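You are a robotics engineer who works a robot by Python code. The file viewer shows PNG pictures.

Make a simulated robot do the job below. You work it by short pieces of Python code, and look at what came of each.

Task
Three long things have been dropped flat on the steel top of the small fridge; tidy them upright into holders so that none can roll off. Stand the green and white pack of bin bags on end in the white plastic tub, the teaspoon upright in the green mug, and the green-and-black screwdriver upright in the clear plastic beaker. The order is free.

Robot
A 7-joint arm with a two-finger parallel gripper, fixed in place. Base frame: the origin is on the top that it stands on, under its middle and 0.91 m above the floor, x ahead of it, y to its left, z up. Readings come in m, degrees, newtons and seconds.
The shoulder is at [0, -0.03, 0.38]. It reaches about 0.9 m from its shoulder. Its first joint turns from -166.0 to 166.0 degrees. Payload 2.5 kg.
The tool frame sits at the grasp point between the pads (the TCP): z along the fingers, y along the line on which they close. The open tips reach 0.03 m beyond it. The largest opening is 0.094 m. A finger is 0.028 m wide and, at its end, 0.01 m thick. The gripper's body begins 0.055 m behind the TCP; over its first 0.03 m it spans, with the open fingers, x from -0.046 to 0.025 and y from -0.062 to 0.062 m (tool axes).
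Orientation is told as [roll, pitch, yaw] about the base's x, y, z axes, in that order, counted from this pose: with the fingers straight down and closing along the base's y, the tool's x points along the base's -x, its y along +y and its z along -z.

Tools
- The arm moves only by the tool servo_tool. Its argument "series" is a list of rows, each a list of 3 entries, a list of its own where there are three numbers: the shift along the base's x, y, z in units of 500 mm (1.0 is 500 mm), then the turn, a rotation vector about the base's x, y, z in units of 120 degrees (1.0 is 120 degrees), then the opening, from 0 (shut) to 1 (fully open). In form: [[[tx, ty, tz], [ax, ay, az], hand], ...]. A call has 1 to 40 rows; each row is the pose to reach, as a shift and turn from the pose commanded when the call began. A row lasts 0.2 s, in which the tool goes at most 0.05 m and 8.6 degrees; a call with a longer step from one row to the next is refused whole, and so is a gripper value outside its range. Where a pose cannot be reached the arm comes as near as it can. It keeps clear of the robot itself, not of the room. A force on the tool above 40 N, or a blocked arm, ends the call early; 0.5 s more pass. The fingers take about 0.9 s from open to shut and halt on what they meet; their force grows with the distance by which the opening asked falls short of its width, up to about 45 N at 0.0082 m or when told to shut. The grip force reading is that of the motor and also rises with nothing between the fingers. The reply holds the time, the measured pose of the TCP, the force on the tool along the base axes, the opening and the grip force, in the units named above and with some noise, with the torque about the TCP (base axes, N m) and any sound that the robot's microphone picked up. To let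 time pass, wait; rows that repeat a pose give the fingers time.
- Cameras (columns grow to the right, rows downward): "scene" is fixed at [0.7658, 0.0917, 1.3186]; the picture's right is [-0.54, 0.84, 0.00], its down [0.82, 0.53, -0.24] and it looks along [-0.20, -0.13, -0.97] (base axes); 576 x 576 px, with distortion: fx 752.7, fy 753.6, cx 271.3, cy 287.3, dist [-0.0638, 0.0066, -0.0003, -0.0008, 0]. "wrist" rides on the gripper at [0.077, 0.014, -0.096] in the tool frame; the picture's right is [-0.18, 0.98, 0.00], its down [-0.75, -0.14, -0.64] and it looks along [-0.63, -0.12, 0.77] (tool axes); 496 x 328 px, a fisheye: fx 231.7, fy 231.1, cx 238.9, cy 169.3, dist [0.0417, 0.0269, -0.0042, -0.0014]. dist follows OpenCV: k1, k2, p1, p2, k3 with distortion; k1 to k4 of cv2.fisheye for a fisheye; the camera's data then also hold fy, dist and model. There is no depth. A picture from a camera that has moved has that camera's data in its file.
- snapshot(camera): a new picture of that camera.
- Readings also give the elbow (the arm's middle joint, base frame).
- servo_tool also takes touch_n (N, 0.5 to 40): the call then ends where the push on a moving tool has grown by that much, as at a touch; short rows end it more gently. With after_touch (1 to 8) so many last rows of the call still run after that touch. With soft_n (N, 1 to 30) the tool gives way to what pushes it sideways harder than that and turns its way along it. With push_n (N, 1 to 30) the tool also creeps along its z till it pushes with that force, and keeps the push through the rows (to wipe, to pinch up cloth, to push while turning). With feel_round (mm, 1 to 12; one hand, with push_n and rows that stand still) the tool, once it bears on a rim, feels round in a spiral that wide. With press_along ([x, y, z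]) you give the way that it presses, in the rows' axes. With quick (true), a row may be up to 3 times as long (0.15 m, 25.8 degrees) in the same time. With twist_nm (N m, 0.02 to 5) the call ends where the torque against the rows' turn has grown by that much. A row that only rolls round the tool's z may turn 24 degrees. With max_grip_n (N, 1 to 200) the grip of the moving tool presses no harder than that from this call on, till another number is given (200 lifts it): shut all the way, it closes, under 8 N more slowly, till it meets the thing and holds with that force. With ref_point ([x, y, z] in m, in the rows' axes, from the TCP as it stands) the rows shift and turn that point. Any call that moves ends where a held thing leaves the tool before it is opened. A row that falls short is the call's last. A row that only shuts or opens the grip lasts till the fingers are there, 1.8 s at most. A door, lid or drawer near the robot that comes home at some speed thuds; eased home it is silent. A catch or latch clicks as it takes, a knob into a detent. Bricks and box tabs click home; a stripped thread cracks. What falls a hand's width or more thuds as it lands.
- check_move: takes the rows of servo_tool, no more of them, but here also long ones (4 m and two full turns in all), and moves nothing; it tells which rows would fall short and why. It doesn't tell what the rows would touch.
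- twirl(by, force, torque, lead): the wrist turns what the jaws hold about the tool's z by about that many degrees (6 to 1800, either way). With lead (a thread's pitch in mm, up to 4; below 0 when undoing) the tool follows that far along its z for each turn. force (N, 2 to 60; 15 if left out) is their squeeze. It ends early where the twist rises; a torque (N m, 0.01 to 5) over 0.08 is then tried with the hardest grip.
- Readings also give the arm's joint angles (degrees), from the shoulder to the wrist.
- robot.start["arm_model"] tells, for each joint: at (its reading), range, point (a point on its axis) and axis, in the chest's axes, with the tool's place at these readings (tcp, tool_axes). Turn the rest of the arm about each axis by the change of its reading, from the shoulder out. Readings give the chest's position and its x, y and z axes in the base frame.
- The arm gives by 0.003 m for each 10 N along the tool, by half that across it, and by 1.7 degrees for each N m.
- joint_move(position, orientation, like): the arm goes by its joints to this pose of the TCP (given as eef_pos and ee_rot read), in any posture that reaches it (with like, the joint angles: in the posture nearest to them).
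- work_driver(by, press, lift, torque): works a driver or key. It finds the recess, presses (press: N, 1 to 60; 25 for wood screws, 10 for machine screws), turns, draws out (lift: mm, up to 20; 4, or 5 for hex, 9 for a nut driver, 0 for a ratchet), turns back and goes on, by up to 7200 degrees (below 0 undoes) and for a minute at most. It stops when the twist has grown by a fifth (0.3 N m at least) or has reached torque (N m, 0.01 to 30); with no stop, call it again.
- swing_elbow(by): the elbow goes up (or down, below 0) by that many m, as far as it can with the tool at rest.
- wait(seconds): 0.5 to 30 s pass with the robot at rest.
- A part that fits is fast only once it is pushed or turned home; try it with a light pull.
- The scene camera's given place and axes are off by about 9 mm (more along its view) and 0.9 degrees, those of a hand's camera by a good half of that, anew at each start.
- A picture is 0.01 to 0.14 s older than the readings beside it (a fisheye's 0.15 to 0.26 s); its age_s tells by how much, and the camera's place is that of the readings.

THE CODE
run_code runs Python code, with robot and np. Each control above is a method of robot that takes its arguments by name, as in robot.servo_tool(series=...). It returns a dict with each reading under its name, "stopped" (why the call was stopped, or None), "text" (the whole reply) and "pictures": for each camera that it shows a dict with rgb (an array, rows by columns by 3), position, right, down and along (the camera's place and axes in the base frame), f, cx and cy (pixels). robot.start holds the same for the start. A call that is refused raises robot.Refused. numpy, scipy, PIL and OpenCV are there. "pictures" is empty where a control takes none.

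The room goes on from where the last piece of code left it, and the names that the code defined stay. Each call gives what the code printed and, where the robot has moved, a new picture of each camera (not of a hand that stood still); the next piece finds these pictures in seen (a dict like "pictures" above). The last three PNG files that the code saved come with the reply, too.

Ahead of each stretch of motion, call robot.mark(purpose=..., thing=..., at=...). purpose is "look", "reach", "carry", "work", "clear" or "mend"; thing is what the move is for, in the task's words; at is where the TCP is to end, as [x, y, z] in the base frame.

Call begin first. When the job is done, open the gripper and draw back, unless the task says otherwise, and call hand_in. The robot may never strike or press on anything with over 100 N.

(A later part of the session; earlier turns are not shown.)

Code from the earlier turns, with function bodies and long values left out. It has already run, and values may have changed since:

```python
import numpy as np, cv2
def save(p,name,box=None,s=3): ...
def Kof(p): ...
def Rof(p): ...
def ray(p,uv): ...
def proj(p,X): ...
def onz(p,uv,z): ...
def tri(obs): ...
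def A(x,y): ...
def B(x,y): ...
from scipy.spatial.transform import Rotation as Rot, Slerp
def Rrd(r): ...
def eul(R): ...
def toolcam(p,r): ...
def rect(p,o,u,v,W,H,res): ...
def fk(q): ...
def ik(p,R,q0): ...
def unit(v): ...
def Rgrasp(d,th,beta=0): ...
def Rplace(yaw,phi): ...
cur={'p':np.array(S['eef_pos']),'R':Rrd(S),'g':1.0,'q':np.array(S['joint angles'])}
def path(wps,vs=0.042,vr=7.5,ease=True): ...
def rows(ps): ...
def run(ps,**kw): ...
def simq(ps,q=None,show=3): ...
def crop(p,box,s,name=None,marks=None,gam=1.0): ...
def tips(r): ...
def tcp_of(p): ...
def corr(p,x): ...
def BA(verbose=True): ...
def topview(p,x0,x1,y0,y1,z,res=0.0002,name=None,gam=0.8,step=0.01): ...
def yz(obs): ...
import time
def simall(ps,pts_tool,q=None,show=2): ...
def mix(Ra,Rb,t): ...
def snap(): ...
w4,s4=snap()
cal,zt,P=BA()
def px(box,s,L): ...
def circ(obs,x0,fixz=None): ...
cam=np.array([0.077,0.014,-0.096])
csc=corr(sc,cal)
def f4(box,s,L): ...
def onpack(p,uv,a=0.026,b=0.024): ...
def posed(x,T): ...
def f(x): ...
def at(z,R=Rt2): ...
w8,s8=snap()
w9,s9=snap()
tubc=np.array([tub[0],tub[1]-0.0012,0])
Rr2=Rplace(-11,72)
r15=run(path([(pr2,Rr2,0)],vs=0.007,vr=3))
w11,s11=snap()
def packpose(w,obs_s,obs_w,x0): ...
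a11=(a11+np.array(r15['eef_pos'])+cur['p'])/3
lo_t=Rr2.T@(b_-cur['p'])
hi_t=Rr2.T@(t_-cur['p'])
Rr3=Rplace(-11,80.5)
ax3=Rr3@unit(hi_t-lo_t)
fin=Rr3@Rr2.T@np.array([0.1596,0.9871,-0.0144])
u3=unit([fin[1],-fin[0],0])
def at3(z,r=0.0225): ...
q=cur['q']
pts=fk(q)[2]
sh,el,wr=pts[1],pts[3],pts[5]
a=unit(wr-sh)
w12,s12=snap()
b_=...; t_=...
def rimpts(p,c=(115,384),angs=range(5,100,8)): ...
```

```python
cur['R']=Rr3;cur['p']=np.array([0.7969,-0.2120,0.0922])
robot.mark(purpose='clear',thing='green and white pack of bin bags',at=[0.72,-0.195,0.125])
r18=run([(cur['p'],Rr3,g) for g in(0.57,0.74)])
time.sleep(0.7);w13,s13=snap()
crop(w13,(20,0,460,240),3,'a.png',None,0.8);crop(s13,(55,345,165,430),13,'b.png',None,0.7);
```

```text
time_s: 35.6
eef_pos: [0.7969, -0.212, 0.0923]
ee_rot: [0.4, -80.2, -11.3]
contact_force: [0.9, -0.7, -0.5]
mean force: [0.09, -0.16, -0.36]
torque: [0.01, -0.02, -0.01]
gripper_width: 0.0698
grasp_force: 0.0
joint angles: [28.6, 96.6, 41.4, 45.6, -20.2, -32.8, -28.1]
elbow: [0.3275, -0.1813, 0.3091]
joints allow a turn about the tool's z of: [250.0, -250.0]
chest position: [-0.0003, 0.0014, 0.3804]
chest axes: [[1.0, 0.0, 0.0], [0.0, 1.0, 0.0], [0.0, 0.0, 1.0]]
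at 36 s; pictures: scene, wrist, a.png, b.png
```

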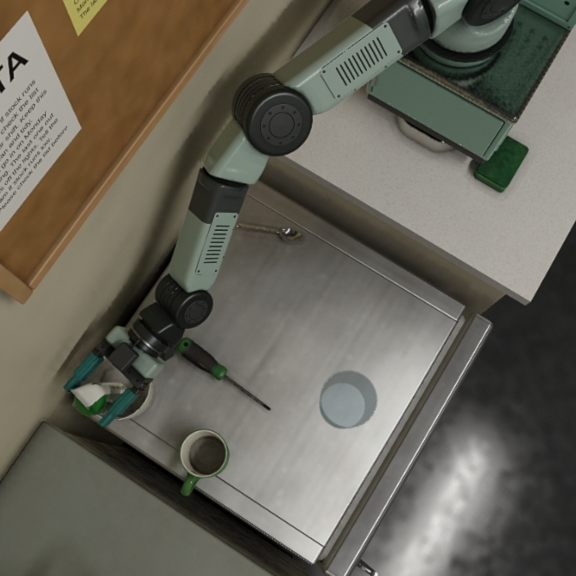

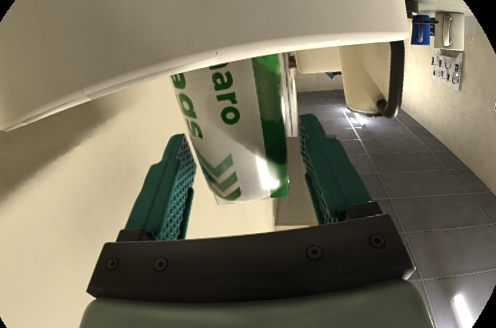

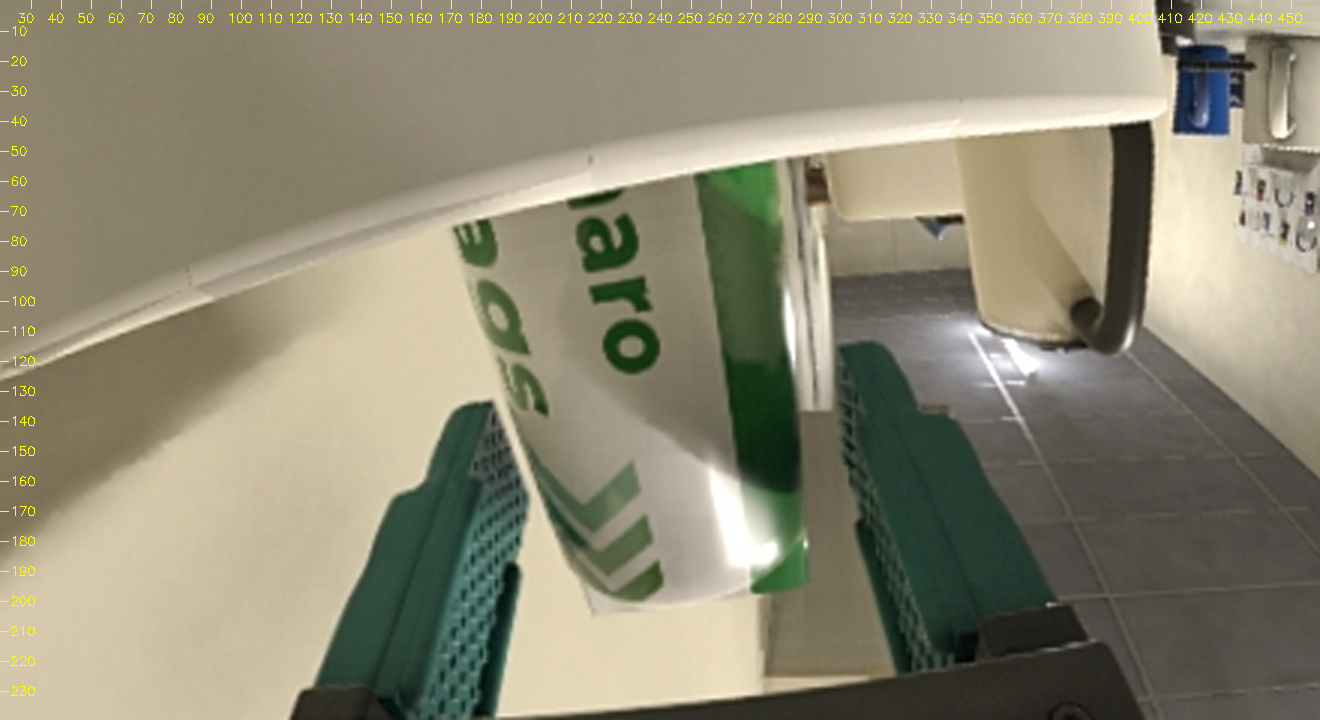

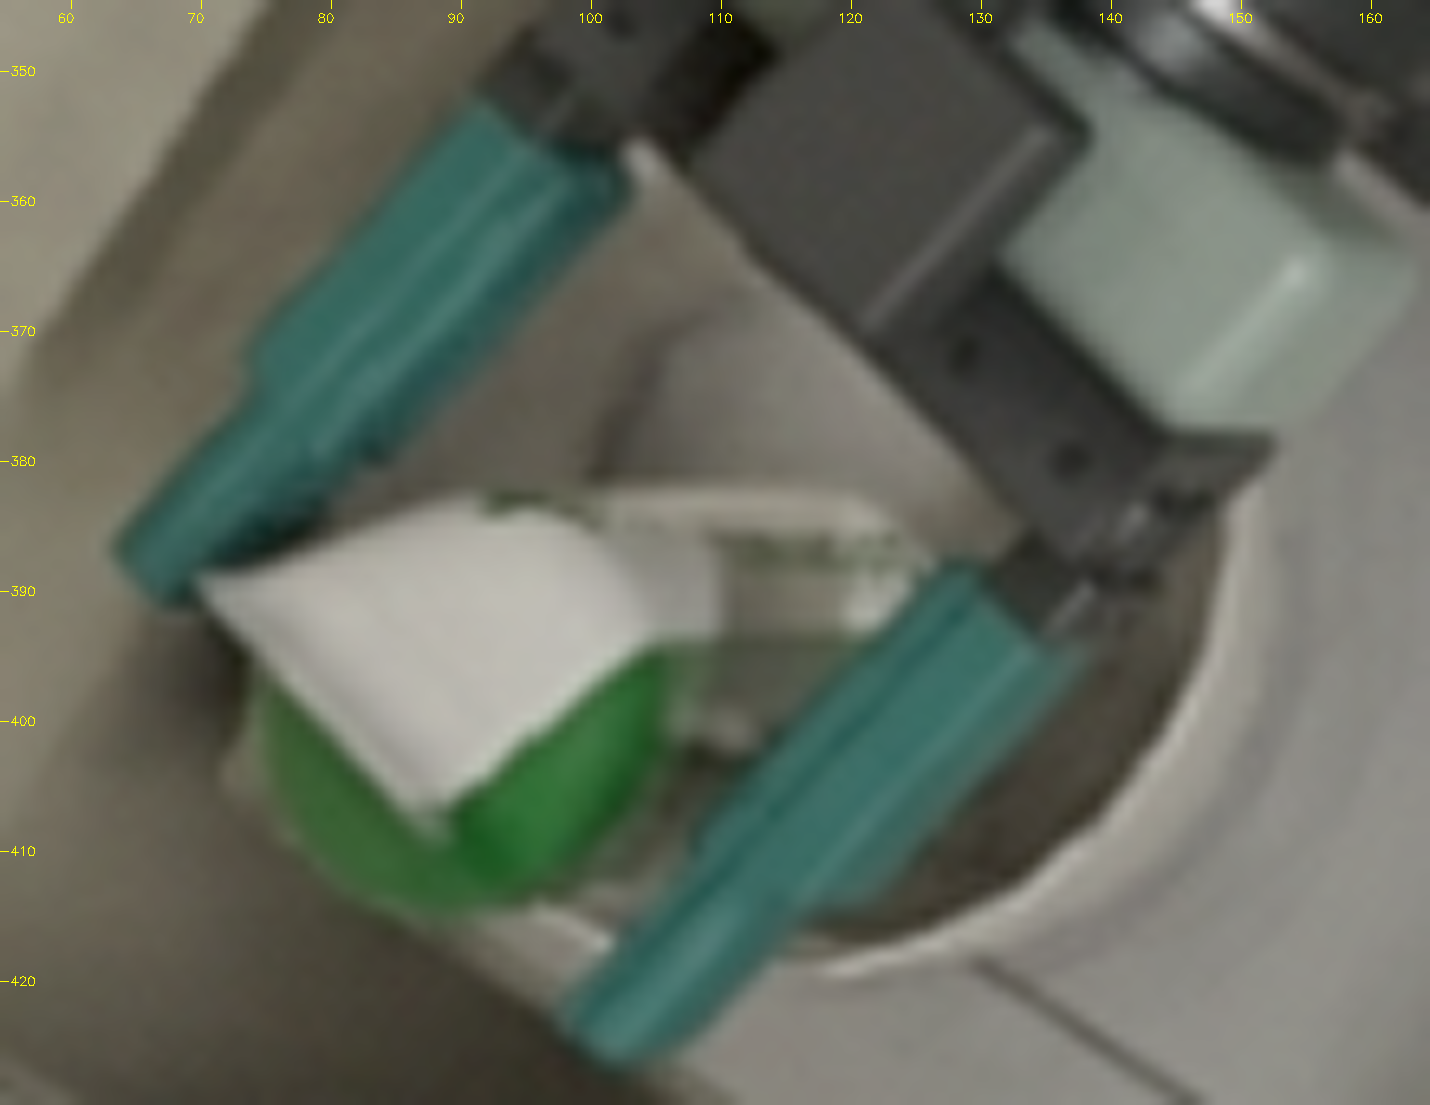

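```python
sd_tip=np.array([0.6595,0.029,-0.056]);sd_butt=np.array([0.6475,-0.177,-0.0435])
dsd=unit((sd_tip-sd_butt)*[1,1,0]);Rsd=Rgrasp(dsd,10,-6)
gs=sd_butt+unit(sd_tip-sd_butt)*0.042
low=min((Rsd@[sx*.014,sy*.034,.03])[2] for sx in(1,-1) for sy in(1,-1))
zt=-0.0607
psd=gs-Rsd[:,2]*((zt+0.003-low-gs[2])/-Rsd[2,2]);print(gs,psd,low,eul(Rsd),Rsd.T@(gs-psd))
pre=psd+[0,0,0.06]
p0=cur['p'];zz=Rr3[:,2]
ps=path([(p0-0.055*zz+[0,0,0.003],mix(Rr3,Rsd,0.03),0.74),([0.675,-0.17,0.105],mix(Rr3,Rsd,.5),0.6),(pre,Rsd,0.5)],vs=0.03,vr=7)
q=simall(ps+[(psd,Rsd,.5)],[cam,np.array([0,0,.03])],show=1)
print(robot.check_move(series=rows(ps+[(psd-[0,0,-0.03],Rsd,.5),(psd,Rsd,.5)]))['text'])
```

```text
[ 0.6499 -0.1351 -0.046 ] [ 0.6472 -0.1392 -0.0223] -0.03535411075100023 [  6.0919   9.9447 -92.2779] [-0.     -0.      0.0242]
0 [ 0.779 -0.209  0.097] [ 31.  93.  41.  55. -17. -38. -31.] e 0.0 elb [ 0.32 -0.2   0.33] wr [ 0.58 -0.17  0.13] pts [[0.676, -0.173, 0.038], [0.808, -0.215, 0.091]]
1 [ 0.749 -0.203  0.104] [ 35.  89.  40.  68. -13. -44. -34.] e 0.0 elb [ 0.31 -0.22  0.36] wr [ 0.55 -0.16  0.14] pts [[0.645, -0.164, 0.048], [0.777, -0.209, 0.098]]
2 [ 0.732 -0.198  0.104] [ 36.  86.  41.  74.  -4. -46. -35.] e 0.0 elb [ 0.31 -0.23  0.38] wr [ 0.54 -0.15  0.16] pts [[0.629, -0.149, 0.057], [0.76, -0.205, 0.097]]
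3 [ 0.719 -0.193  0.105] [ 36.  83.  42.  78.   5. -46. -37.] e 0.0 elb [ 0.31 -0.23  0.39] wr [ 0.53 -0.14  0.17] pts [[0.616, -0.134, 0.068], [0.746, -0.201, 0.094]]
4 [ 0.708 -0.189  0.105] [ 36.  81.  42.  81.  14. -46. -38.] e 0.0 elb [ 0.31 -0.23  0.41] wr [ 0.53 -0.13  0.19] pts [[0.607, -0.12, 0.081], [0.733, -0.198, 0.092]]
5 [ 0.698 -0.184  0.105] [ 36.  79.  43.  83.  24. -45. -39.] e 0.0 elb [ 0.31 -0.22  0.42] wr [ 0.53 -0.12  0.21] pts [[0.602, -0.107, 0.093], [0.722, -0.194, 0.09]]
6 [ 0.69  -0.18   0.105] [ 36.  78.  44.  84.  34. -43. -41.] e 0.0 elb [ 0.31 -0.22  0.43] wr [ 0.54 -0.11  0.22] pts [[0.599, -0.096, 0.107], [0.713, -0.19, 0.088]]
7 [ 0.683 -0.176  0.105] [ 36.  76.  45.  83.  44. -42. -44.] e 0.0 elb [ 0.31 -0.22  0.44] wr [ 0.54 -0.11  0.24] pts [[0.598, -0.087, 0.12], [0.704, -0.185, 0.085]]
8 [ 0.677 -0.172  0.105] [ 36.  75.  46.  82.  55. -41. -48.] e 0.0 elb [ 0.31 -0.22  0.45] wr [ 0.55 -0.11  0.25] pts [[0.6, -0.079, 0.133], [0.696, -0.181, 0.083]]
9 [ 0.672 -0.168  0.104] [ 36.  76.  48.  81.  66. -41. -54.] e 0.0 elb [ 0.31 -0.22  0.45] wr [ 0.56 -0.11  0.27] pts [[0.603, -0.073, 0.146], [0.689, -0.176, 0.081]]
10 [ 0.667 -0.163  0.101] [ 37.  77.  51.  78.  75. -43. -59.] e 0.0 elb [ 0.31 -0.22  0.44] wr [ 0.57 -0.12  0.27] pts [[0.607, -0.069, 0.155], [0.682, -0.17, 0.076]]
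11 [ 0.662 -0.159  0.095] [ 37.  78.  53.  76.  83. -45. -63.] e 0.0 elb [ 0.31 -0.23  0.43] wr [ 0.58 -0.12  0.28] pts [[0.613, -0.067, 0.161], [0.675, -0.165, 0.068]]
12 [ 0.658 -0.155  0.086] [ 38.  81.  56.  72.  90. -48. -67.] e 0.0 elb [ 0.31 -0.23  0.42] wr [ 0.58 -0.13  0.28] pts [[0.619, -0.066, 0.163], [0.668, -0.159, 0.059]]
13 [ 0.654 -0.151  0.076] [ 38.  84.  59.  68.  96. -51. -70.] e 0.0 elb [ 0.31 -0.23  0.4 ] wr [ 0.59 -0.14  0.27] pts [[0.626, -0.067, 0.163], [0.662, -0.153, 0.047]]
14 [ 0.651 -0.147  0.064] [ 37.  87.  61.  63. 102. -54. -72.] e 0.0 elb [ 0.31 -0.23  0.38] wr [ 0.6  -0.15  0.26] pts [[0.634, -0.07, 0.16], [0.657, -0.147, 0.035]]
15 [ 0.648 -0.143  0.052] [ 37.  90.  64.  58. 106. -58. -74.] e 0.0 elb [ 0.31 -0.22  0.36] wr [ 0.61 -0.16  0.25] pts [[0.643, -0.074, 0.154], [0.654, -0.141, 0.022]]
16 [ 0.647 -0.141  0.042] [ 36.  92.  66.  53. 110. -60. -76.] e 0.0 elb [ 0.32 -0.22  0.35] wr [ 0.62 -0.17  0.24] pts [[0.65, -0.078, 0.149], [0.651, -0.136, 0.013]]
17 [ 0.647 -0.139  0.038] [ 35.  94.  67.  51. 111. -61. -77.] e 0.0 elb [ 0.32 -0.21  0.34] wr [ 0.62 -0.17  0.24] pts [[0.653, -0.08, 0.146], [0.651, -0.134, 0.008]]
18 [ 0.647 -0.139 -0.022] [ 32. 100.  66.  42. 111. -59. -82.] e 0.0 elb [ 0.32 -0.19  0.3 ] wr [ 0.62 -0.17  0.18] pts [[0.653, -0.08, 0.086], [0.651, -0.134, -0.052]]
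every row is in reach
at 36 s; pictures: scene, wrist
```

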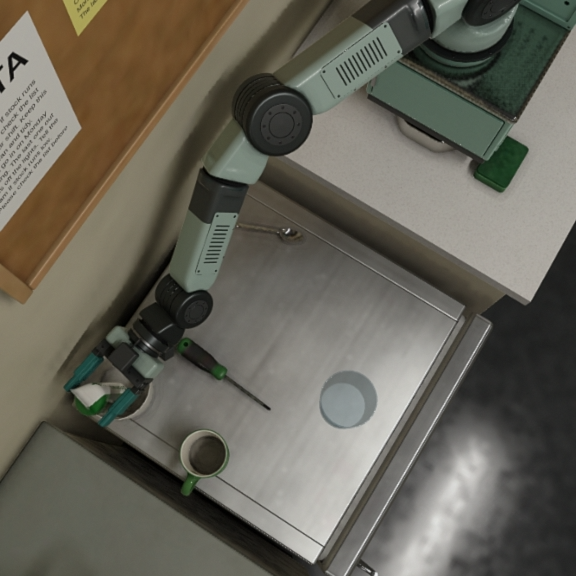

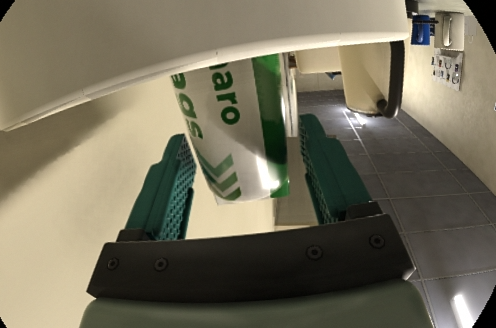

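```python
qu,e=ik(cur['p'],cur['R'],np.array([13,90,0,46,0,-32,0.]));print(qu,fk(qu)[2][3],fk(cur['q'])[2][3])
for mid in ([(p0-0.055*zz+[0,0,0.006],Rplace(-11,75),0.74),([0.705,-0.185,0.10],Rplace(-14,25),0.6)],
            [(p0-0.055*zz+[0,0,0.006],Rplace(-11,75),0.74),([0.71,-0.19,0.105],Rplace(-14,36),0.6)]):
    ps=path(mid+[(pre,Rsd,0.5)],vs=0.03,vr=7.3)
    q=simall(ps+[(psd,Rsd,.5)],[cam,np.array([0,0,.03])],qu,show=2);print()
```

```text
[ 13.5669  91.1596   0.2085  45.2794  -4.1485 -36.9974   2.6786] [ 0.3547 -0.1154  0.3353] [ 0.3279 -0.1807  0.3101]
0 [ 0.779 -0.209  0.098] [ 14.  86.   0.  55.  -4. -41.   2.] e 0.0 elb [ 0.36 -0.12  0.37] wr [ 0.58 -0.17  0.14] pts [[0.675, -0.174, 0.04], [0.808, -0.214, 0.092]]
2 [ 0.737 -0.199  0.107] [ 13.  75.  -0.  73.  -3. -39.   2.] e 0.0 elb [ 0.35 -0.11  0.44] wr [ 0.55 -0.16  0.18] pts [[0.625, -0.163, 0.068], [0.764, -0.205, 0.097]]
4 [ 0.723 -0.194  0.106] [ 13.  70.  -0.  75.  -3. -20.   2.] e 0.0 elb [ 0.35 -0.11  0.47] wr [ 0.56 -0.16  0.22] pts [[0.606, -0.154, 0.098], [0.747, -0.199, 0.088]]
6 [ 0.714 -0.19   0.103] [13. 69. -0. 69. -2.  3.  3.] e 0.0 elb [ 0.35 -0.11  0.48] wr [ 0.59 -0.16  0.26] pts [[0.6, -0.149, 0.128], [0.733, -0.194, 0.08]]
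8 [ 0.705 -0.185  0.1  ] [12. 72. -0. 57. -2. 26.  4.] e 0.0 elb [ 0.35 -0.11  0.46] wr [ 0.62 -0.16  0.29] pts [[0.601, -0.144, 0.155], [0.717, -0.188, 0.073]]
10 [ 0.694 -0.178  0.095] [10. 72. -3. 56.  3. 32. 16.] e 0.0 elb [ 0.35 -0.1   0.46] wr [ 0.63 -0.16  0.29] pts [[0.605, -0.121, 0.16], [0.704, -0.181, 0.066]]
12 [ 0.683 -0.171  0.086] [ 9. 73. -5. 54.  7. 37. 28.] e 0.0 elb [ 0.36 -0.09  0.45] wr [ 0.63 -0.16  0.28] pts [[0.613, -0.103, 0.163], [0.691, -0.173, 0.057]]
14 [ 0.672 -0.163  0.075] [ 9. 75. -7. 52. 12. 42. 39.] e 0.0 elb [ 0.36 -0.09  0.44] wr [ 0.63 -0.16  0.28] pts [[0.624, -0.09, 0.162], [0.679, -0.163, 0.046]]
16 [ 0.662 -0.154  0.062] [ 9. 76. -7. 51. 16. 45. 50.] e 0.0 elb [ 0.36 -0.09  0.43] wr [ 0.63 -0.16  0.26] pts [[0.636, -0.082, 0.159], [0.667, -0.152, 0.032]]
18 [ 0.652 -0.144  0.046] [10. 78. -7. 51. 21. 48. 61.] e 0.0 elb [ 0.36 -0.1   0.42] wr [ 0.63 -0.17  0.25] pts [[0.648, -0.079, 0.152], [0.656, -0.141, 0.017]]
20 [ 0.647 -0.139  0.038] [10. 79. -7. 51. 23. 48. 66.] e 0.0 elb [ 0.36 -0.1   0.41] wr [ 0.62 -0.17  0.24] pts [[0.653, -0.08, 0.146], [0.651, -0.134, 0.008]]
21 [ 0.647 -0.139 -0.022] [11. 88. -7. 42. 24. 48. 67.] e 0.0 elb [ 0.36 -0.1   0.36] wr [ 0.62 -0.17  0.18] pts [[0.653, -0.08, 0.086], [0.651, -0.134, -0.052]]

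0 [ 0.779 -0.209  0.098] [ 14.  86.   0.  56.  -4. -41.   2.] e 0.0 elb [ 0.36 -0.12  0.37] wr [ 0.58 -0.17  0.14] pts [[0.675, -0.174, 0.041], [0.808, -0.214, 0.092]]
2 [ 0.736 -0.2    0.107] [ 13.  75.  -0.  73.  -3. -39.   2.] e 0.0 elb [ 0.35 -0.11  0.44] wr [ 0.55 -0.16  0.18] pts [[0.625, -0.163, 0.068], [0.764, -0.205, 0.097]]
4 [ 0.722 -0.195  0.107] [ 13.  70.  -0.  75.  -2. -20.   2.] e 0.0 elb [ 0.35 -0.11  0.47] wr [ 0.56 -0.16  0.23] pts [[0.606, -0.155, 0.099], [0.746, -0.2, 0.089]]
6 [ 0.713 -0.191  0.105] [12. 69. -1. 69. -1.  3.  3.] e 0.0 elb [ 0.35 -0.1   0.48] wr [ 0.59 -0.16  0.26] pts [[0.599, -0.149, 0.13], [0.731, -0.196, 0.082]]
8 [ 0.701 -0.185  0.103] [ 9. 69. -5. 66.  4. 14. 12.] e 0.0 elb [ 0.35 -0.09  0.48] wr [ 0.6  -0.15  0.28] pts [[0.599, -0.129, 0.146], [0.716, -0.19, 0.077]]
10 [ 0.689 -0.178  0.096] [ 7. 70. -8. 63.  9. 22. 23.] e 0.0 elb [ 0.35 -0.08  0.47] wr [ 0.61 -0.15  0.28] pts [[0.606, -0.108, 0.154], [0.701, -0.182, 0.069]]
12 [ 0.678 -0.17   0.086] [  6.  71. -10.  60.  14.  31.  34.] e 0.0 elb [ 0.36 -0.08  0.46] wr [ 0.61 -0.15  0.28] pts [[0.615, -0.093, 0.159], [0.687, -0.173, 0.057]]
14 [ 0.667 -0.161  0.072] [  7.  73. -11.  57.  18.  38.  44.] e 0.0 elb [ 0.36 -0.08  0.45] wr [ 0.62 -0.16  0.27] pts [[0.628, -0.083, 0.16], [0.674, -0.162, 0.043]]
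16 [ 0.657 -0.151  0.056] [  8.  76. -11.  54.  23.  44.  54.] e 0.0 elb [ 0.36 -0.08  0.43] wr [ 0.62 -0.16  0.26] pts [[0.641, -0.079, 0.156], [0.662, -0.149, 0.027]]
18 [ 0.649 -0.141  0.041] [  9.  79. -10.  51.  27.  48.  63.] e 0.0 elb [ 0.36 -0.09  0.42] wr [ 0.62 -0.17  0.24] pts [[0.651, -0.08, 0.148], [0.652, -0.137, 0.012]]
20 [ 0.647 -0.139 -0.022] [ 10.  88. -10.  42.  27.  48.  65.] e 0.0 elb [ 0.36 -0.1   0.36] wr [ 0.62 -0.17  0.18] pts [[0.653, -0.08, 0.086], [0.651, -0.134, -0.052]]
at 36 s; pictures: none, as the robot has not moved
```

```python
r=robot.swing_elbow(by=0.04);print(r['text']);cur['q']=np.array(r['joint angles'])
Rsd=Rgrasp(dsd,6,-3)
low=min((Rsd@[sx*.014,sy*.033,.03])[2] for sx in(1,-1) for sy in(1,-1))
gs[2]=-0.0455
psd=gs-Rsd[:,2]*((zt+0.0017-low-gs[2])/-Rsd[2,2]);print(gs,psd,low,eul(Rsd),Rsd.T@(gs-psd))
pre=psd+[0,0,0.055]
ps=path([(p0-0.055*zz+[0,0,0.006],Rplace(-11,75),0.74),([0.705,-0.188,0.105],Rplace(-14,33),0.62),(pre,Rsd,0.5)],vs=0.03,vr=7.3)
q=simall(ps+[(psd,Rsd,.5)],[cam,np.array([0,0,.03])],show=2)
print(robot.check_move(series=rows(ps+[(psd+[0,0,0.03],Rsd,.5),(psd,Rsd,.5)]))['text'])
```

```text
time_s: 36.9
eef_pos: [0.7969, -0.2117, 0.0926]
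ee_rot: [0.8, -80.3, -11.6]
contact_force: [0.0, -0.1, 0.1]
torque: [0.01, 0.0, 0.0]
gripper_width: 0.0698
grasp_force: 0.1
joint angles: [16.8, 91.1, 8.4, 45.6, -7.9, -36.5, -2.9]
elbow: [0.3507, -0.1311, 0.3351]
chest position: [-0.0003, 0.0014, 0.3804]
chest axes: [[1.0, 0.0, 0.0], [0.0, 1.0, 0.0], [0.0, 0.0, 1.0]]
[ 0.6499 -0.1351 -0.0455] [ 0.6488 -0.1371 -0.026 ] -0.03298324763524504 [  3.0165   5.9917 -93.0187] [-0.     -0.      0.0196]
0 [ 0.779 -0.209  0.098] [ 17.  86.   8.  56.  -6. -40.  -4.] e 0.0 elb [ 0.35 -0.13  0.37] wr [ 0.58 -0.17  0.14] pts [[0.675, -0.174, 0.041], [0.808, -0.214, 0.092]]
2 [ 0.736 -0.199  0.107] [ 18.  76.   7.  74.  -3. -38.  -6.] e 0.0 elb [ 0.35 -0.14  0.44] wr [ 0.55 -0.16  0.18] pts [[0.624, -0.162, 0.069], [0.763, -0.205, 0.097]]
4 [ 0.72  -0.194  0.107] [ 16.  70.   4.  75.   3. -20.  -6.] e 0.0 elb [ 0.34 -0.12  0.47] wr [ 0.56 -0.16  0.23] pts [[0.603, -0.154, 0.1], [0.744, -0.2, 0.089]]
6 [ 0.709 -0.19   0.106] [12. 68. -1. 70.  6.  3. -4.] e 0.0 elb [ 0.35 -0.1   0.48] wr [ 0.58 -0.16  0.26] pts [[0.596, -0.148, 0.132], [0.728, -0.195, 0.082]]
8 [ 0.698 -0.184  0.103] [ 8. 69. -7. 65. 10. 17.  6.] e 0.0 elb [ 0.35 -0.08  0.48] wr [ 0.6  -0.15  0.28] pts [[0.596, -0.13, 0.149], [0.712, -0.188, 0.077]]
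10 [ 0.687 -0.177  0.096] [  5.  70. -13.  63.  15.  25.  19.] e 0.0 elb [ 0.35 -0.07  0.47] wr [ 0.61 -0.15  0.28] pts [[0.603, -0.107, 0.156], [0.698, -0.181, 0.069]]
12 [ 0.676 -0.168  0.084] [  3.  72. -16.  59.  19.  33.  32.] e 0.0 elb [ 0.36 -0.06  0.46] wr [ 0.62 -0.14  0.28] pts [[0.614, -0.089, 0.157], [0.684, -0.172, 0.056]]
14 [ 0.666 -0.159  0.069] [  3.  75. -18.  55.  22.  41.  44.] e 0.0 elb [ 0.36 -0.06  0.44] wr [ 0.63 -0.15  0.27] pts [[0.629, -0.077, 0.154], [0.672, -0.161, 0.04]]
16 [ 0.657 -0.149  0.051] [  3.  79. -18.  50.  26.  48.  56.] e 0.0 elb [ 0.36 -0.06  0.42] wr [ 0.63 -0.15  0.25] pts [[0.645, -0.071, 0.146], [0.66, -0.148, 0.021]]
18 [ 0.65  -0.139  0.033] [  5.  82. -18.  46.  29.  53.  66.] e 0.0 elb [ 0.36 -0.07  0.4 ] wr [ 0.64 -0.16  0.24] pts [[0.659, -0.071, 0.136], [0.652, -0.137, 0.003]]
20 [ 0.649 -0.137 -0.026] [  6.  92. -18.  35.  30.  54.  70.] e 0.0 elb [ 0.36 -0.08  0.33] wr [ 0.64 -0.16  0.18] pts [[0.661, -0.071, 0.078], [0.651, -0.134, -0.056]]
every row is in reach
at 37 s; pictures: scene, wrist
```

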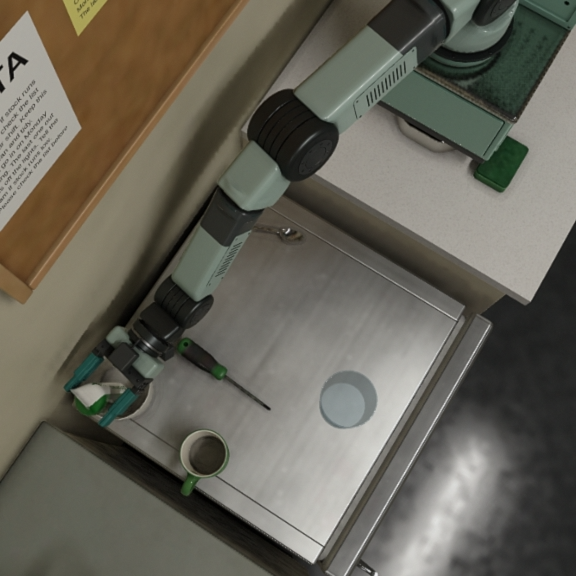

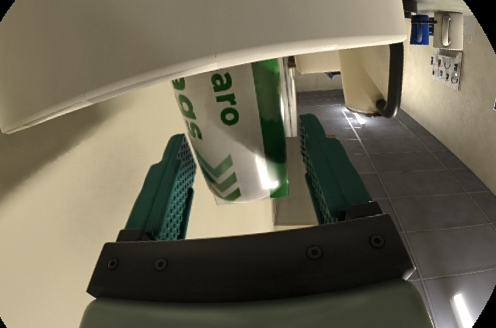

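```python
robot.mark(purpose='reach',thing='green-and-black screwdriver',at=psd.round(3).tolist())
r19=run(ps)
w14,s14=snap();print(tcp_of(w14)[0],eul(tcp_of(w14)[1]))
c14=corr(w14,cal)
crop(w14,(150,0,350,240),5,'a.png',proj(c14,[sd_tip,sd_butt,gs]+[psd+Rsd@[sx*.014,sy*.0235,.03] for sx in(1,-1) for sy in(1,-1)]),0.8);crop(s14,(55,300,255,440),7,'b.png',None,0.7);
```

```text
time_s: 41.8
eef_pos: [0.6469, -0.1362, 0.0295]
ee_rot: [3.2, 6.4, -93.0]
contact_force: [0.4, 0.5, 0.3]
torque: [-0.04, 0.0, 0.0]
gripper_width: 0.0517
grasp_force: 1.3
joint angles: [4.1, 82.6, -19.9, 45.6, 33.2, 54.1, 66.6]
elbow: [0.368, -0.0687, 0.3909]
joints allow a turn about the tool's z of: [110.0, -260.0]
chest position: [-0.0003, 0.0014, 0.3804]
chest axes: [[1.0, 0.0, 0.0], [0.0, 1.0, 0.0], [0.0, 0.0, 1.0]]
[ 0.6484 -0.1379  0.0303] [  3.1751   6.3753 -93.0348]
at 42 s; pictures: scene, wrist, a.png, b.png
```

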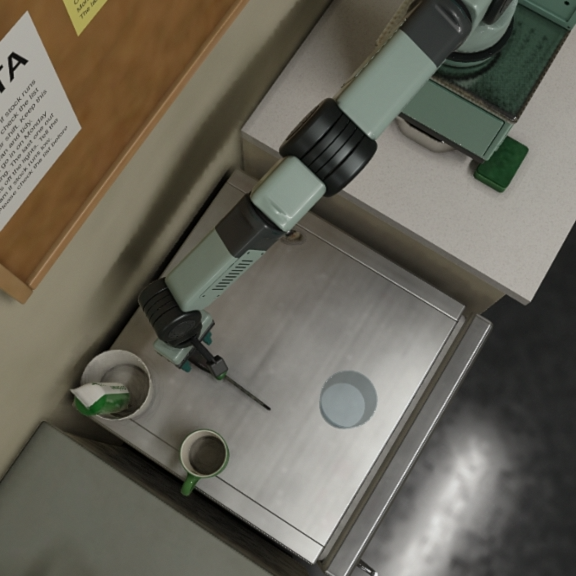

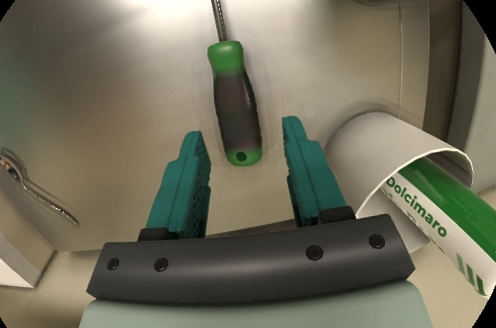

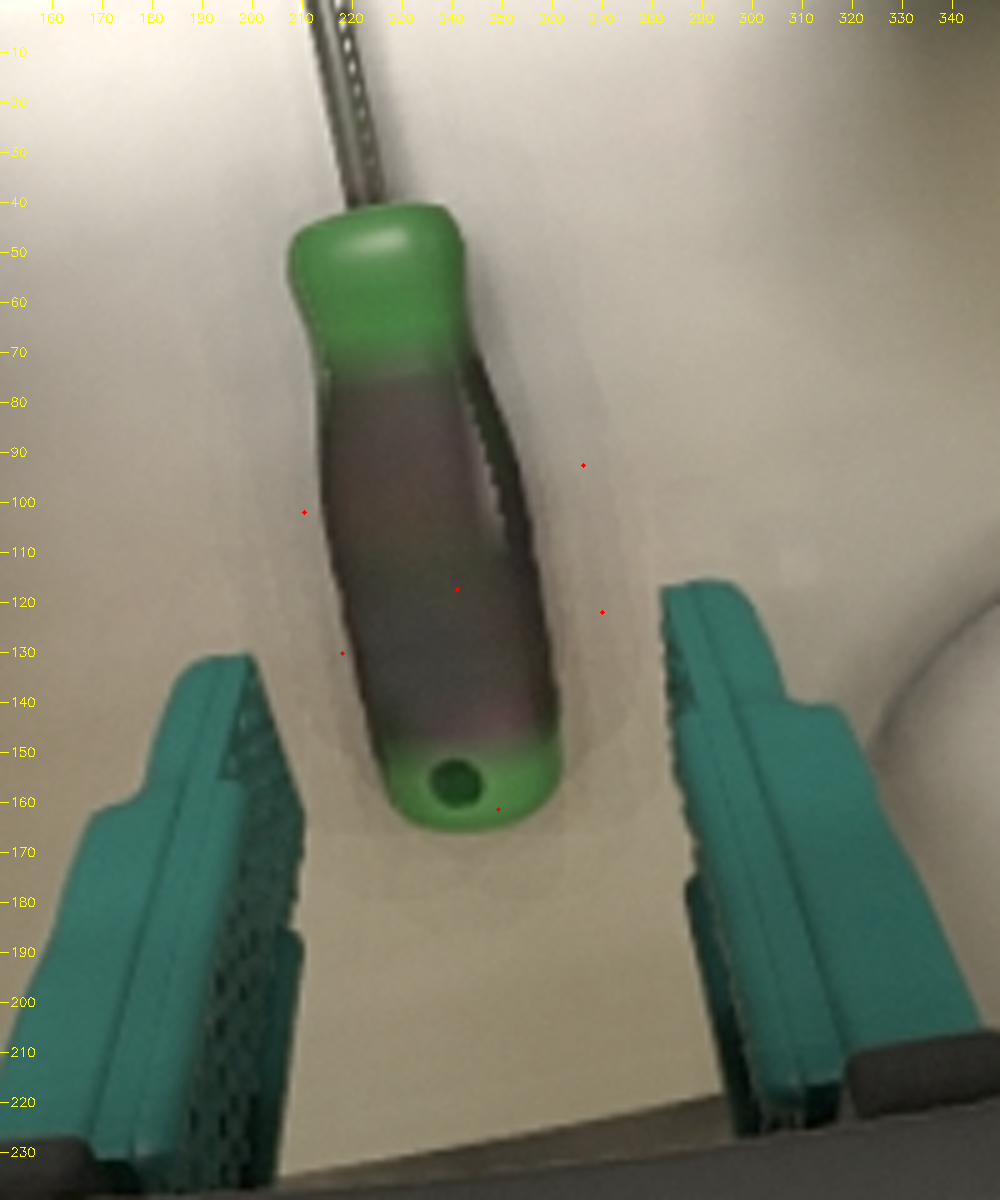

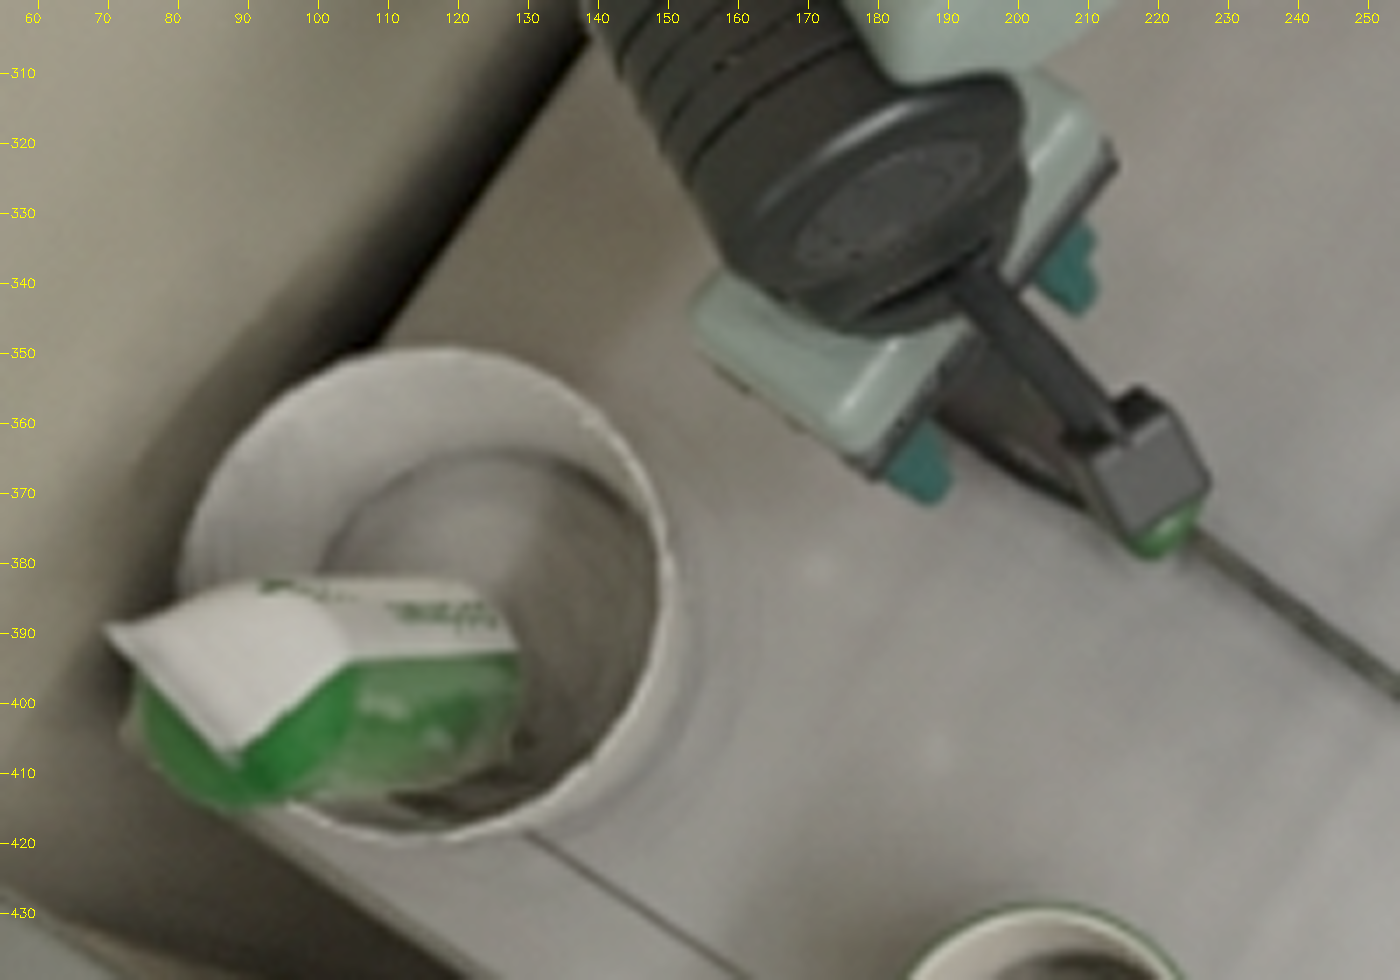

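```python
a14,R14=tcp_of(w14)
E=px((150,0),5,[(288,265),(466,245),(328,520),(530,495),(365,700),(557,670),(387,780),(562,750),(312,5),(352,0),(347,205),(386,203)])
zs=[-.0485,-.0485,-.0465,-.0465,-.045,-.045,-.0445,-.0445,-.0505,-.0505,-.0495,-.0495]
X=np.array([onz(c14,e,z) for e,z in zip(E,zs)]);M=(X[::2]+X[1::2])/2;print(M,np.linalg.norm(X[::2]-X[1::2],axis=1))
k=np.polyfit(M[:,1],M[:,0],1);print(k,np.polyval(k,[-0.177,-0.135,0.029]))
print('hole',tri([(csc,(185.4,343.8)),(c14,(240.8,156.2)),(corr(w4,cal),(405,230.4))]),'butt',onz(c14,(244.5,166),-0.040),a14,cur['p'])
```

```text
[[ 0.6509 -0.08   -0.0485]
 [ 0.6487 -0.1205 -0.0465]
 [ 0.6465 -0.1519 -0.045 ]
 [ 0.6452 -0.1674 -0.0445]
 [ 0.6541 -0.0418 -0.0505]
 [ 0.6513 -0.0723 -0.0495]] [0.0268 0.0325 0.0331 0.0314 0.0058 0.0058]
[0.0671 0.6565] [0.6447 0.6475 0.6585]
hole (array([ 0.6443, -0.1607, -0.0269]), [0.0012, 0.0013, 0.0004]) butt [ 0.6426 -0.1784 -0.04  ] [ 0.6484 -0.1379  0.0303] [ 0.6488 -0.1371  0.029 ]
at 42 s; pictures: none, as the robot has not moved
```

```python
sd_tip=np.array([0.659,0.0295,-0.056]);sd_butt=np.array([0.6451,-0.1775,-0.0425])
dsd=unit((sd_tip-sd_butt)*[1,1,0]);Rsd=Rgrasp(dsd,6,-3)
psd=psd+[-0.002,0,-0.0002]
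r20=run(path([(psd,Rsd,0.5)],vs=0.016))
r21=run([(psd,Rsd,0.0)],max_grip_n=30)
w15,s15=snap();print(tcp_of(w15)[0],eul(tcp_of(w15)[1]))
crop(w15,(150,0,350,240),5,'a.png',None,0.8);crop(s15,(135,300,295,430),8,'b.png',None,0.7);
```

```text
time_s: 43.5
eef_pos: [0.644, -0.1375, -0.0266]
ee_rot: [3.0, 6.5, -93.4]
contact_force: [-0.4, -0.4, 0.1]
torque: [0.02, 0.0, -0.01]
gripper_width: 0.0486
grasp_force: 0.1
joint angles: [5.4, 90.7, -19.6, 38.0, 33.3, 53.1, 68.3]
elbow: [0.3608, -0.0778, 0.3425]
joints allow a turn about the tool's z of: [110.0, -260.0]
chest position: [-0.0003, 0.0014, 0.3804]
chest axes: [[1.0, 0.0, 0.0], [0.0, 1.0, 0.0], [0.0, 0.0, 1.0]]
time_s: 44.6
eef_pos: [0.6441, -0.1374, -0.0266]
ee_rot: [3.0, 6.5, -93.4]
contact_force: [0.2, -0.6, -0.6]
mean force: [-0.11, -0.44, 0.03]
torque: [-0.01, -0.01, 0.01]
gripper_width: 0.0329
grasp_force: 26.4
joint angles: [5.4, 90.7, -19.5, 38.0, 33.3, 53.1, 68.3]
elbow: [0.3608, -0.0778, 0.3425]
joints allow a turn about the tool's z of: [110.0, -260.0]
chest position: [-0.0003, 0.0014, 0.3804]
chest axes: [[1.0, 0.0, 0.0], [0.0, 1.0, 0.0], [0.0, 0.0, 1.0]]
[ 0.6442 -0.1381 -0.0258] [  3.0888   6.4857 -93.4494]
at 45 s; pictures: scene, wrist, a.png, b.png
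```

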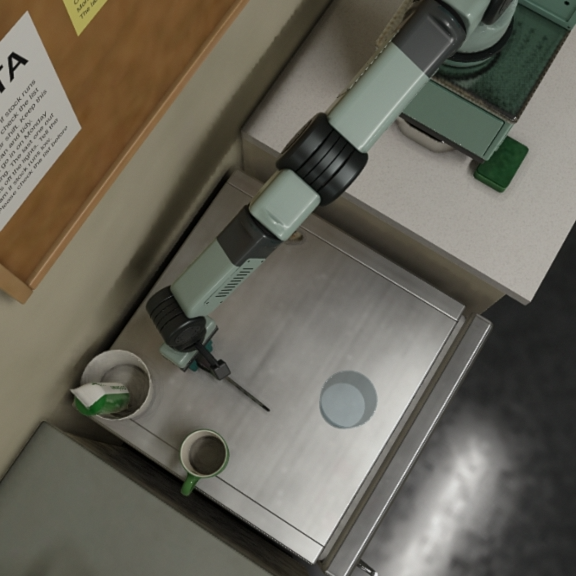

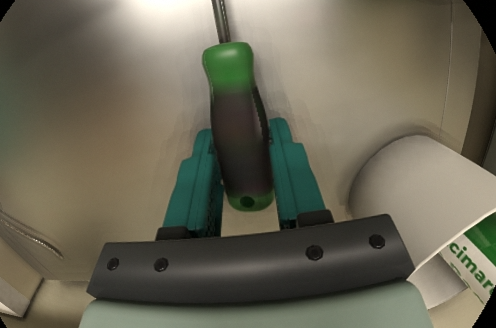

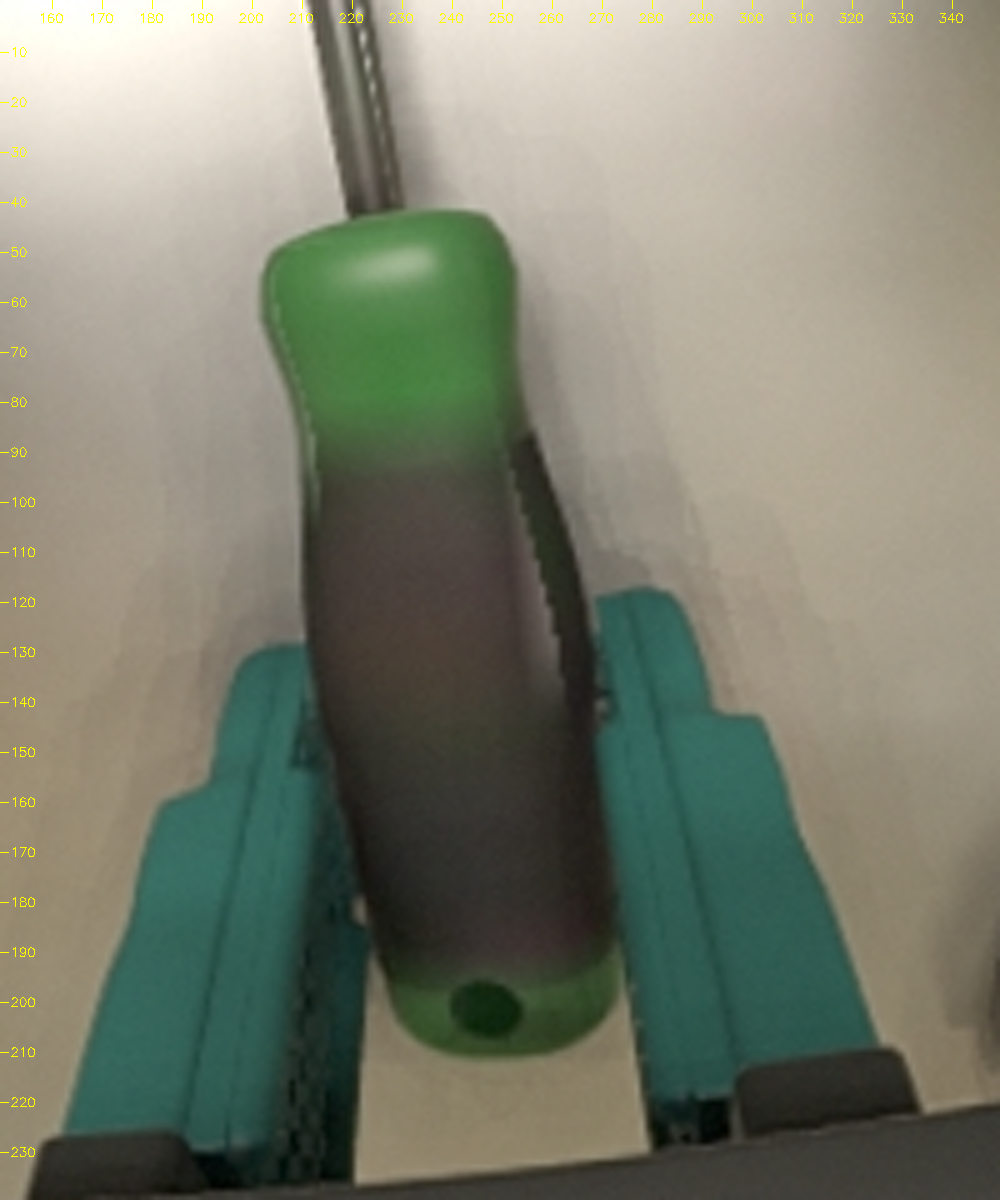

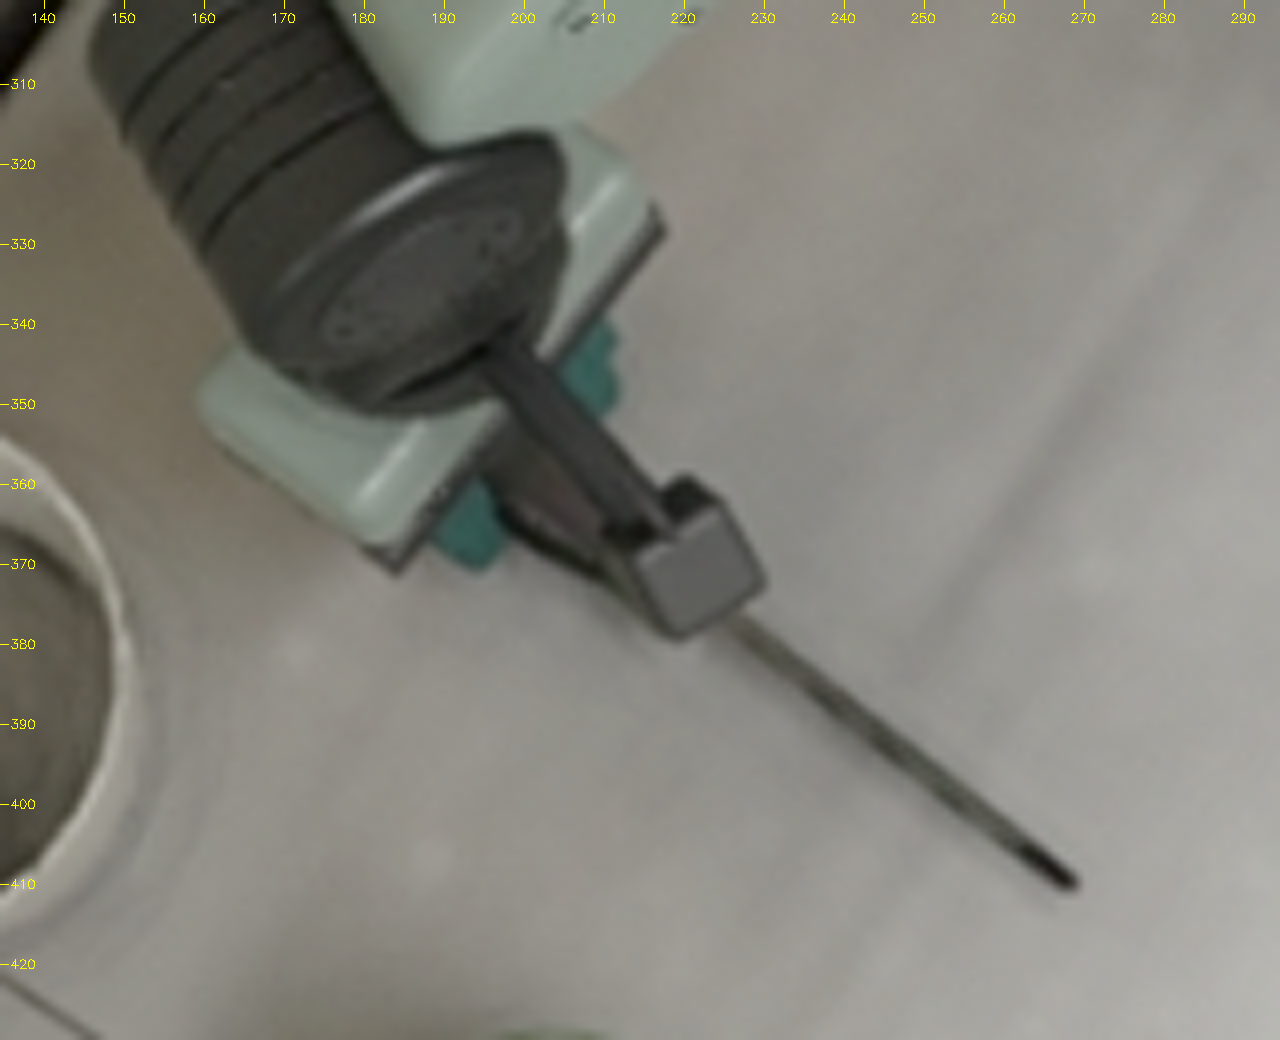

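```python
pg=np.array([0.6448,-0.1376,-0.0263]);Rg=Rrd(r21)
cur['p']=pg.copy();cur['R']=Rg
tipw=onz(csc,(269.2,410.2),-0.056);buttw=np.array([0.6432,-0.1775,-0.0425]);print(tipw)
sd_lo=Rg.T@(tipw-pg);sd_hi=Rg.T@(buttw-pg);print(sd_lo,sd_hi,np.linalg.norm(sd_hi-sd_lo))
bkc=np.array([0.583,0.134,0])
for yaw in(-25,):
    Rb=Rplace(yaw,74);print('axis',Rb@unit(sd_hi-sd_lo))
    ub=np.array([np.cos(np.radians(yaw)),np.sin(np.radians(yaw)),0])
    pb=bkc+0.008*ub+[0,0,0.07]-Rb@sd_lo
    ps=path([(pg+[-0.003,0.002,0.045],Rg,0),([0.62,-0.085,0.135],mix(Rg,Rb,.25),0),([0.59,0.03,0.225],mix(Rg,Rb,.68),0),(pb,Rb,0)],vs=0.032,vr=6)
    ps=[(pg+[0,0,0.005],Rg,0)]+ps
    dn=[(pb-[0,0,d],Rb,0) for d in(.03,.06,.09,.128)]
    simall(ps+dn,[sd_lo],show=1);print(robot.check_move(series=rows(ps+dn))['text'])
```

```text
[ 0.6621  0.0279 -0.056 ]
[0.1618 0.005  0.0487] [-0.0415  0.0002  0.0116] 0.2067158354621557
axis [ 0.0797 -0.0628  0.9948]
0 [ 0.645 -0.138 -0.021] [  5.  90. -19.  39.  33.  53.  68.] e 0.0 elb [ 0.36 -0.08  0.35] wr [ 0.63 -0.16  0.18] pts [[0.662, 0.028, -0.051]]
1 [ 0.644 -0.137 -0.009] [  5.  88. -19.  42.  33.  53.  67.] e 0.0 elb [ 0.36 -0.07  0.36] wr [ 0.63 -0.16  0.19] pts [[0.661, 0.028, -0.039]]
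2 [ 0.641 -0.135  0.023] [  4.  82. -19.  49.  33.  51.  66.] e 0.0 elb [ 0.37 -0.07  0.4 ] wr [ 0.63 -0.16  0.23] pts [[0.658, 0.03, -0.008]]
3 [ 0.637 -0.128  0.055] [ -0.  75. -21.  60.  32.  45.  63.] e 0.0 elb [ 0.36 -0.04  0.44] wr [ 0.62 -0.13  0.26] pts [[0.645, 0.035, 0.011]]
4 [ 0.631 -0.115  0.087] [ -5.  69. -22.  69.  30.  39.  61.] e 0.0 elb [ 0.35 -0.02  0.48] wr [ 0.6  -0.1   0.29] pts [[0.632, 0.045, 0.03]]
5 [ 0.625 -0.099  0.115] [-10.  64. -25.  76.  28.  34.  60.] e 0.0 elb [0.34 0.01 0.51] wr [ 0.58 -0.08  0.31] pts [[0.619, 0.055, 0.046]]
6 [ 0.62  -0.084  0.137] [-15.  60. -27.  82.  26.  29.  60.] e 0.0 elb [0.33 0.04 0.53] wr [ 0.57 -0.05  0.33] pts [[0.609, 0.064, 0.055]]
7 [ 0.614 -0.069  0.155] [-20.  58. -30.  87.  24.  24.  61.] e 0.0 elb [0.31 0.06 0.55] wr [ 0.55 -0.02  0.34] pts [[0.599, 0.071, 0.061]]
8 [ 0.609 -0.053  0.171] [-26.  56. -34.  91.  22.  20.  62.] e 0.0 elb [0.3  0.09 0.56] wr [0.54 0.01 0.35] pts [[0.59, 0.077, 0.066]]
9 [ 0.604 -0.037  0.187] [-33.  55. -39.  95.  20.  16.  63.] e 0.0 elb [0.28 0.12 0.56] wr [0.52 0.03 0.36] pts [[0.582, 0.084, 0.071]]
10 [ 0.599 -0.02   0.2  ] [-39.  56. -43.  98.  19.  13.  64.] e 0.0 elb [0.26 0.15 0.56] wr [0.5  0.06 0.36] pts [[0.576, 0.09, 0.074]]
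11 [ 0.595 -0.003  0.211] [-46.  57. -48. 101.  18.  10.  65.] e 0.0 elb [0.24 0.18 0.56] wr [0.49 0.08 0.36] pts [[0.571, 0.095, 0.076]]
12 [0.592 0.015 0.22 ] [-52.  59. -53. 103.  18.   7.  65.] e 0.0 elb [0.23 0.21 0.55] wr [0.47 0.1  0.36] pts [[0.569, 0.1, 0.076]]
13 [0.59  0.032 0.226] [-57.  63. -57. 104.  18.   5.  66.] e 0.0 elb [0.21 0.23 0.53] wr [0.46 0.12 0.35] pts [[0.569, 0.105, 0.074]]
14 [0.589 0.05  0.23 ] [-62.  67. -61. 105.  18.   3.  67.] e 0.0 elb [0.19 0.26 0.51] wr [0.45 0.14 0.34] pts [[0.571, 0.109, 0.072]]
15 [0.588 0.069 0.233] [-67.  71. -64. 105.  19.   1.  68.] e 0.0 elb [0.17 0.28 0.48] wr [0.44 0.16 0.33] pts [[0.574, 0.114, 0.071]]
16 [0.587 0.087 0.236] [-71.  76. -67. 106.  19.  -1.  68.] e 0.0 elb [0.15 0.3  0.46] wr [0.43 0.18 0.32] pts [[0.578, 0.119, 0.07]]
17 [0.586 0.107 0.238] [-74.  81. -70. 105.  20.  -2.  69.] e 0.0 elb [0.13 0.31 0.42] wr [0.42 0.2  0.31] pts [[0.583, 0.124, 0.07]]
18 [0.586 0.12  0.239] [-76.  85. -72. 105.  21.  -2.  69.] e 0.0 elb [0.12 0.32 0.4 ] wr [0.41 0.21 0.3 ] pts [[0.588, 0.128, 0.07]]
19 [0.586 0.127 0.239] [-77.  87. -73. 105.  21.  -2.  69.] e 0.0 elb [0.11 0.32 0.39] wr [0.41 0.21 0.3 ] pts [[0.59, 0.131, 0.07]]
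20 [0.586 0.127 0.209] [-77.  91. -73. 104.  23.  -2.  71.] e 0.0 elb [0.12 0.32 0.36] wr [0.41 0.21 0.27] pts [[0.59, 0.131, 0.04]]
21 [0.586 0.127 0.179] [-77.  96. -72. 102.  25.  -2.  73.] e 0.0 elb [0.11 0.32 0.33] wr [0.41 0.21 0.24] pts [[0.59, 0.131, 0.01]]
22 [0.586 0.127 0.149] [-77. 100. -72.  99.  28.  -1.  76.] e 0.0 elb [0.11 0.31 0.3 ] wr [0.41 0.21 0.21] pts [[0.59, 0.131, -0.02]]
23 [0.586 0.127 0.111] [-77. 106. -72.  96.  30.   1.  79.] e 0.0 elb [0.11 0.3  0.27] wr [0.41 0.21 0.17] pts [[0.59, 0.131, -0.058]]
every row is in reach
at 45 s; pictures: scene, wrist
```

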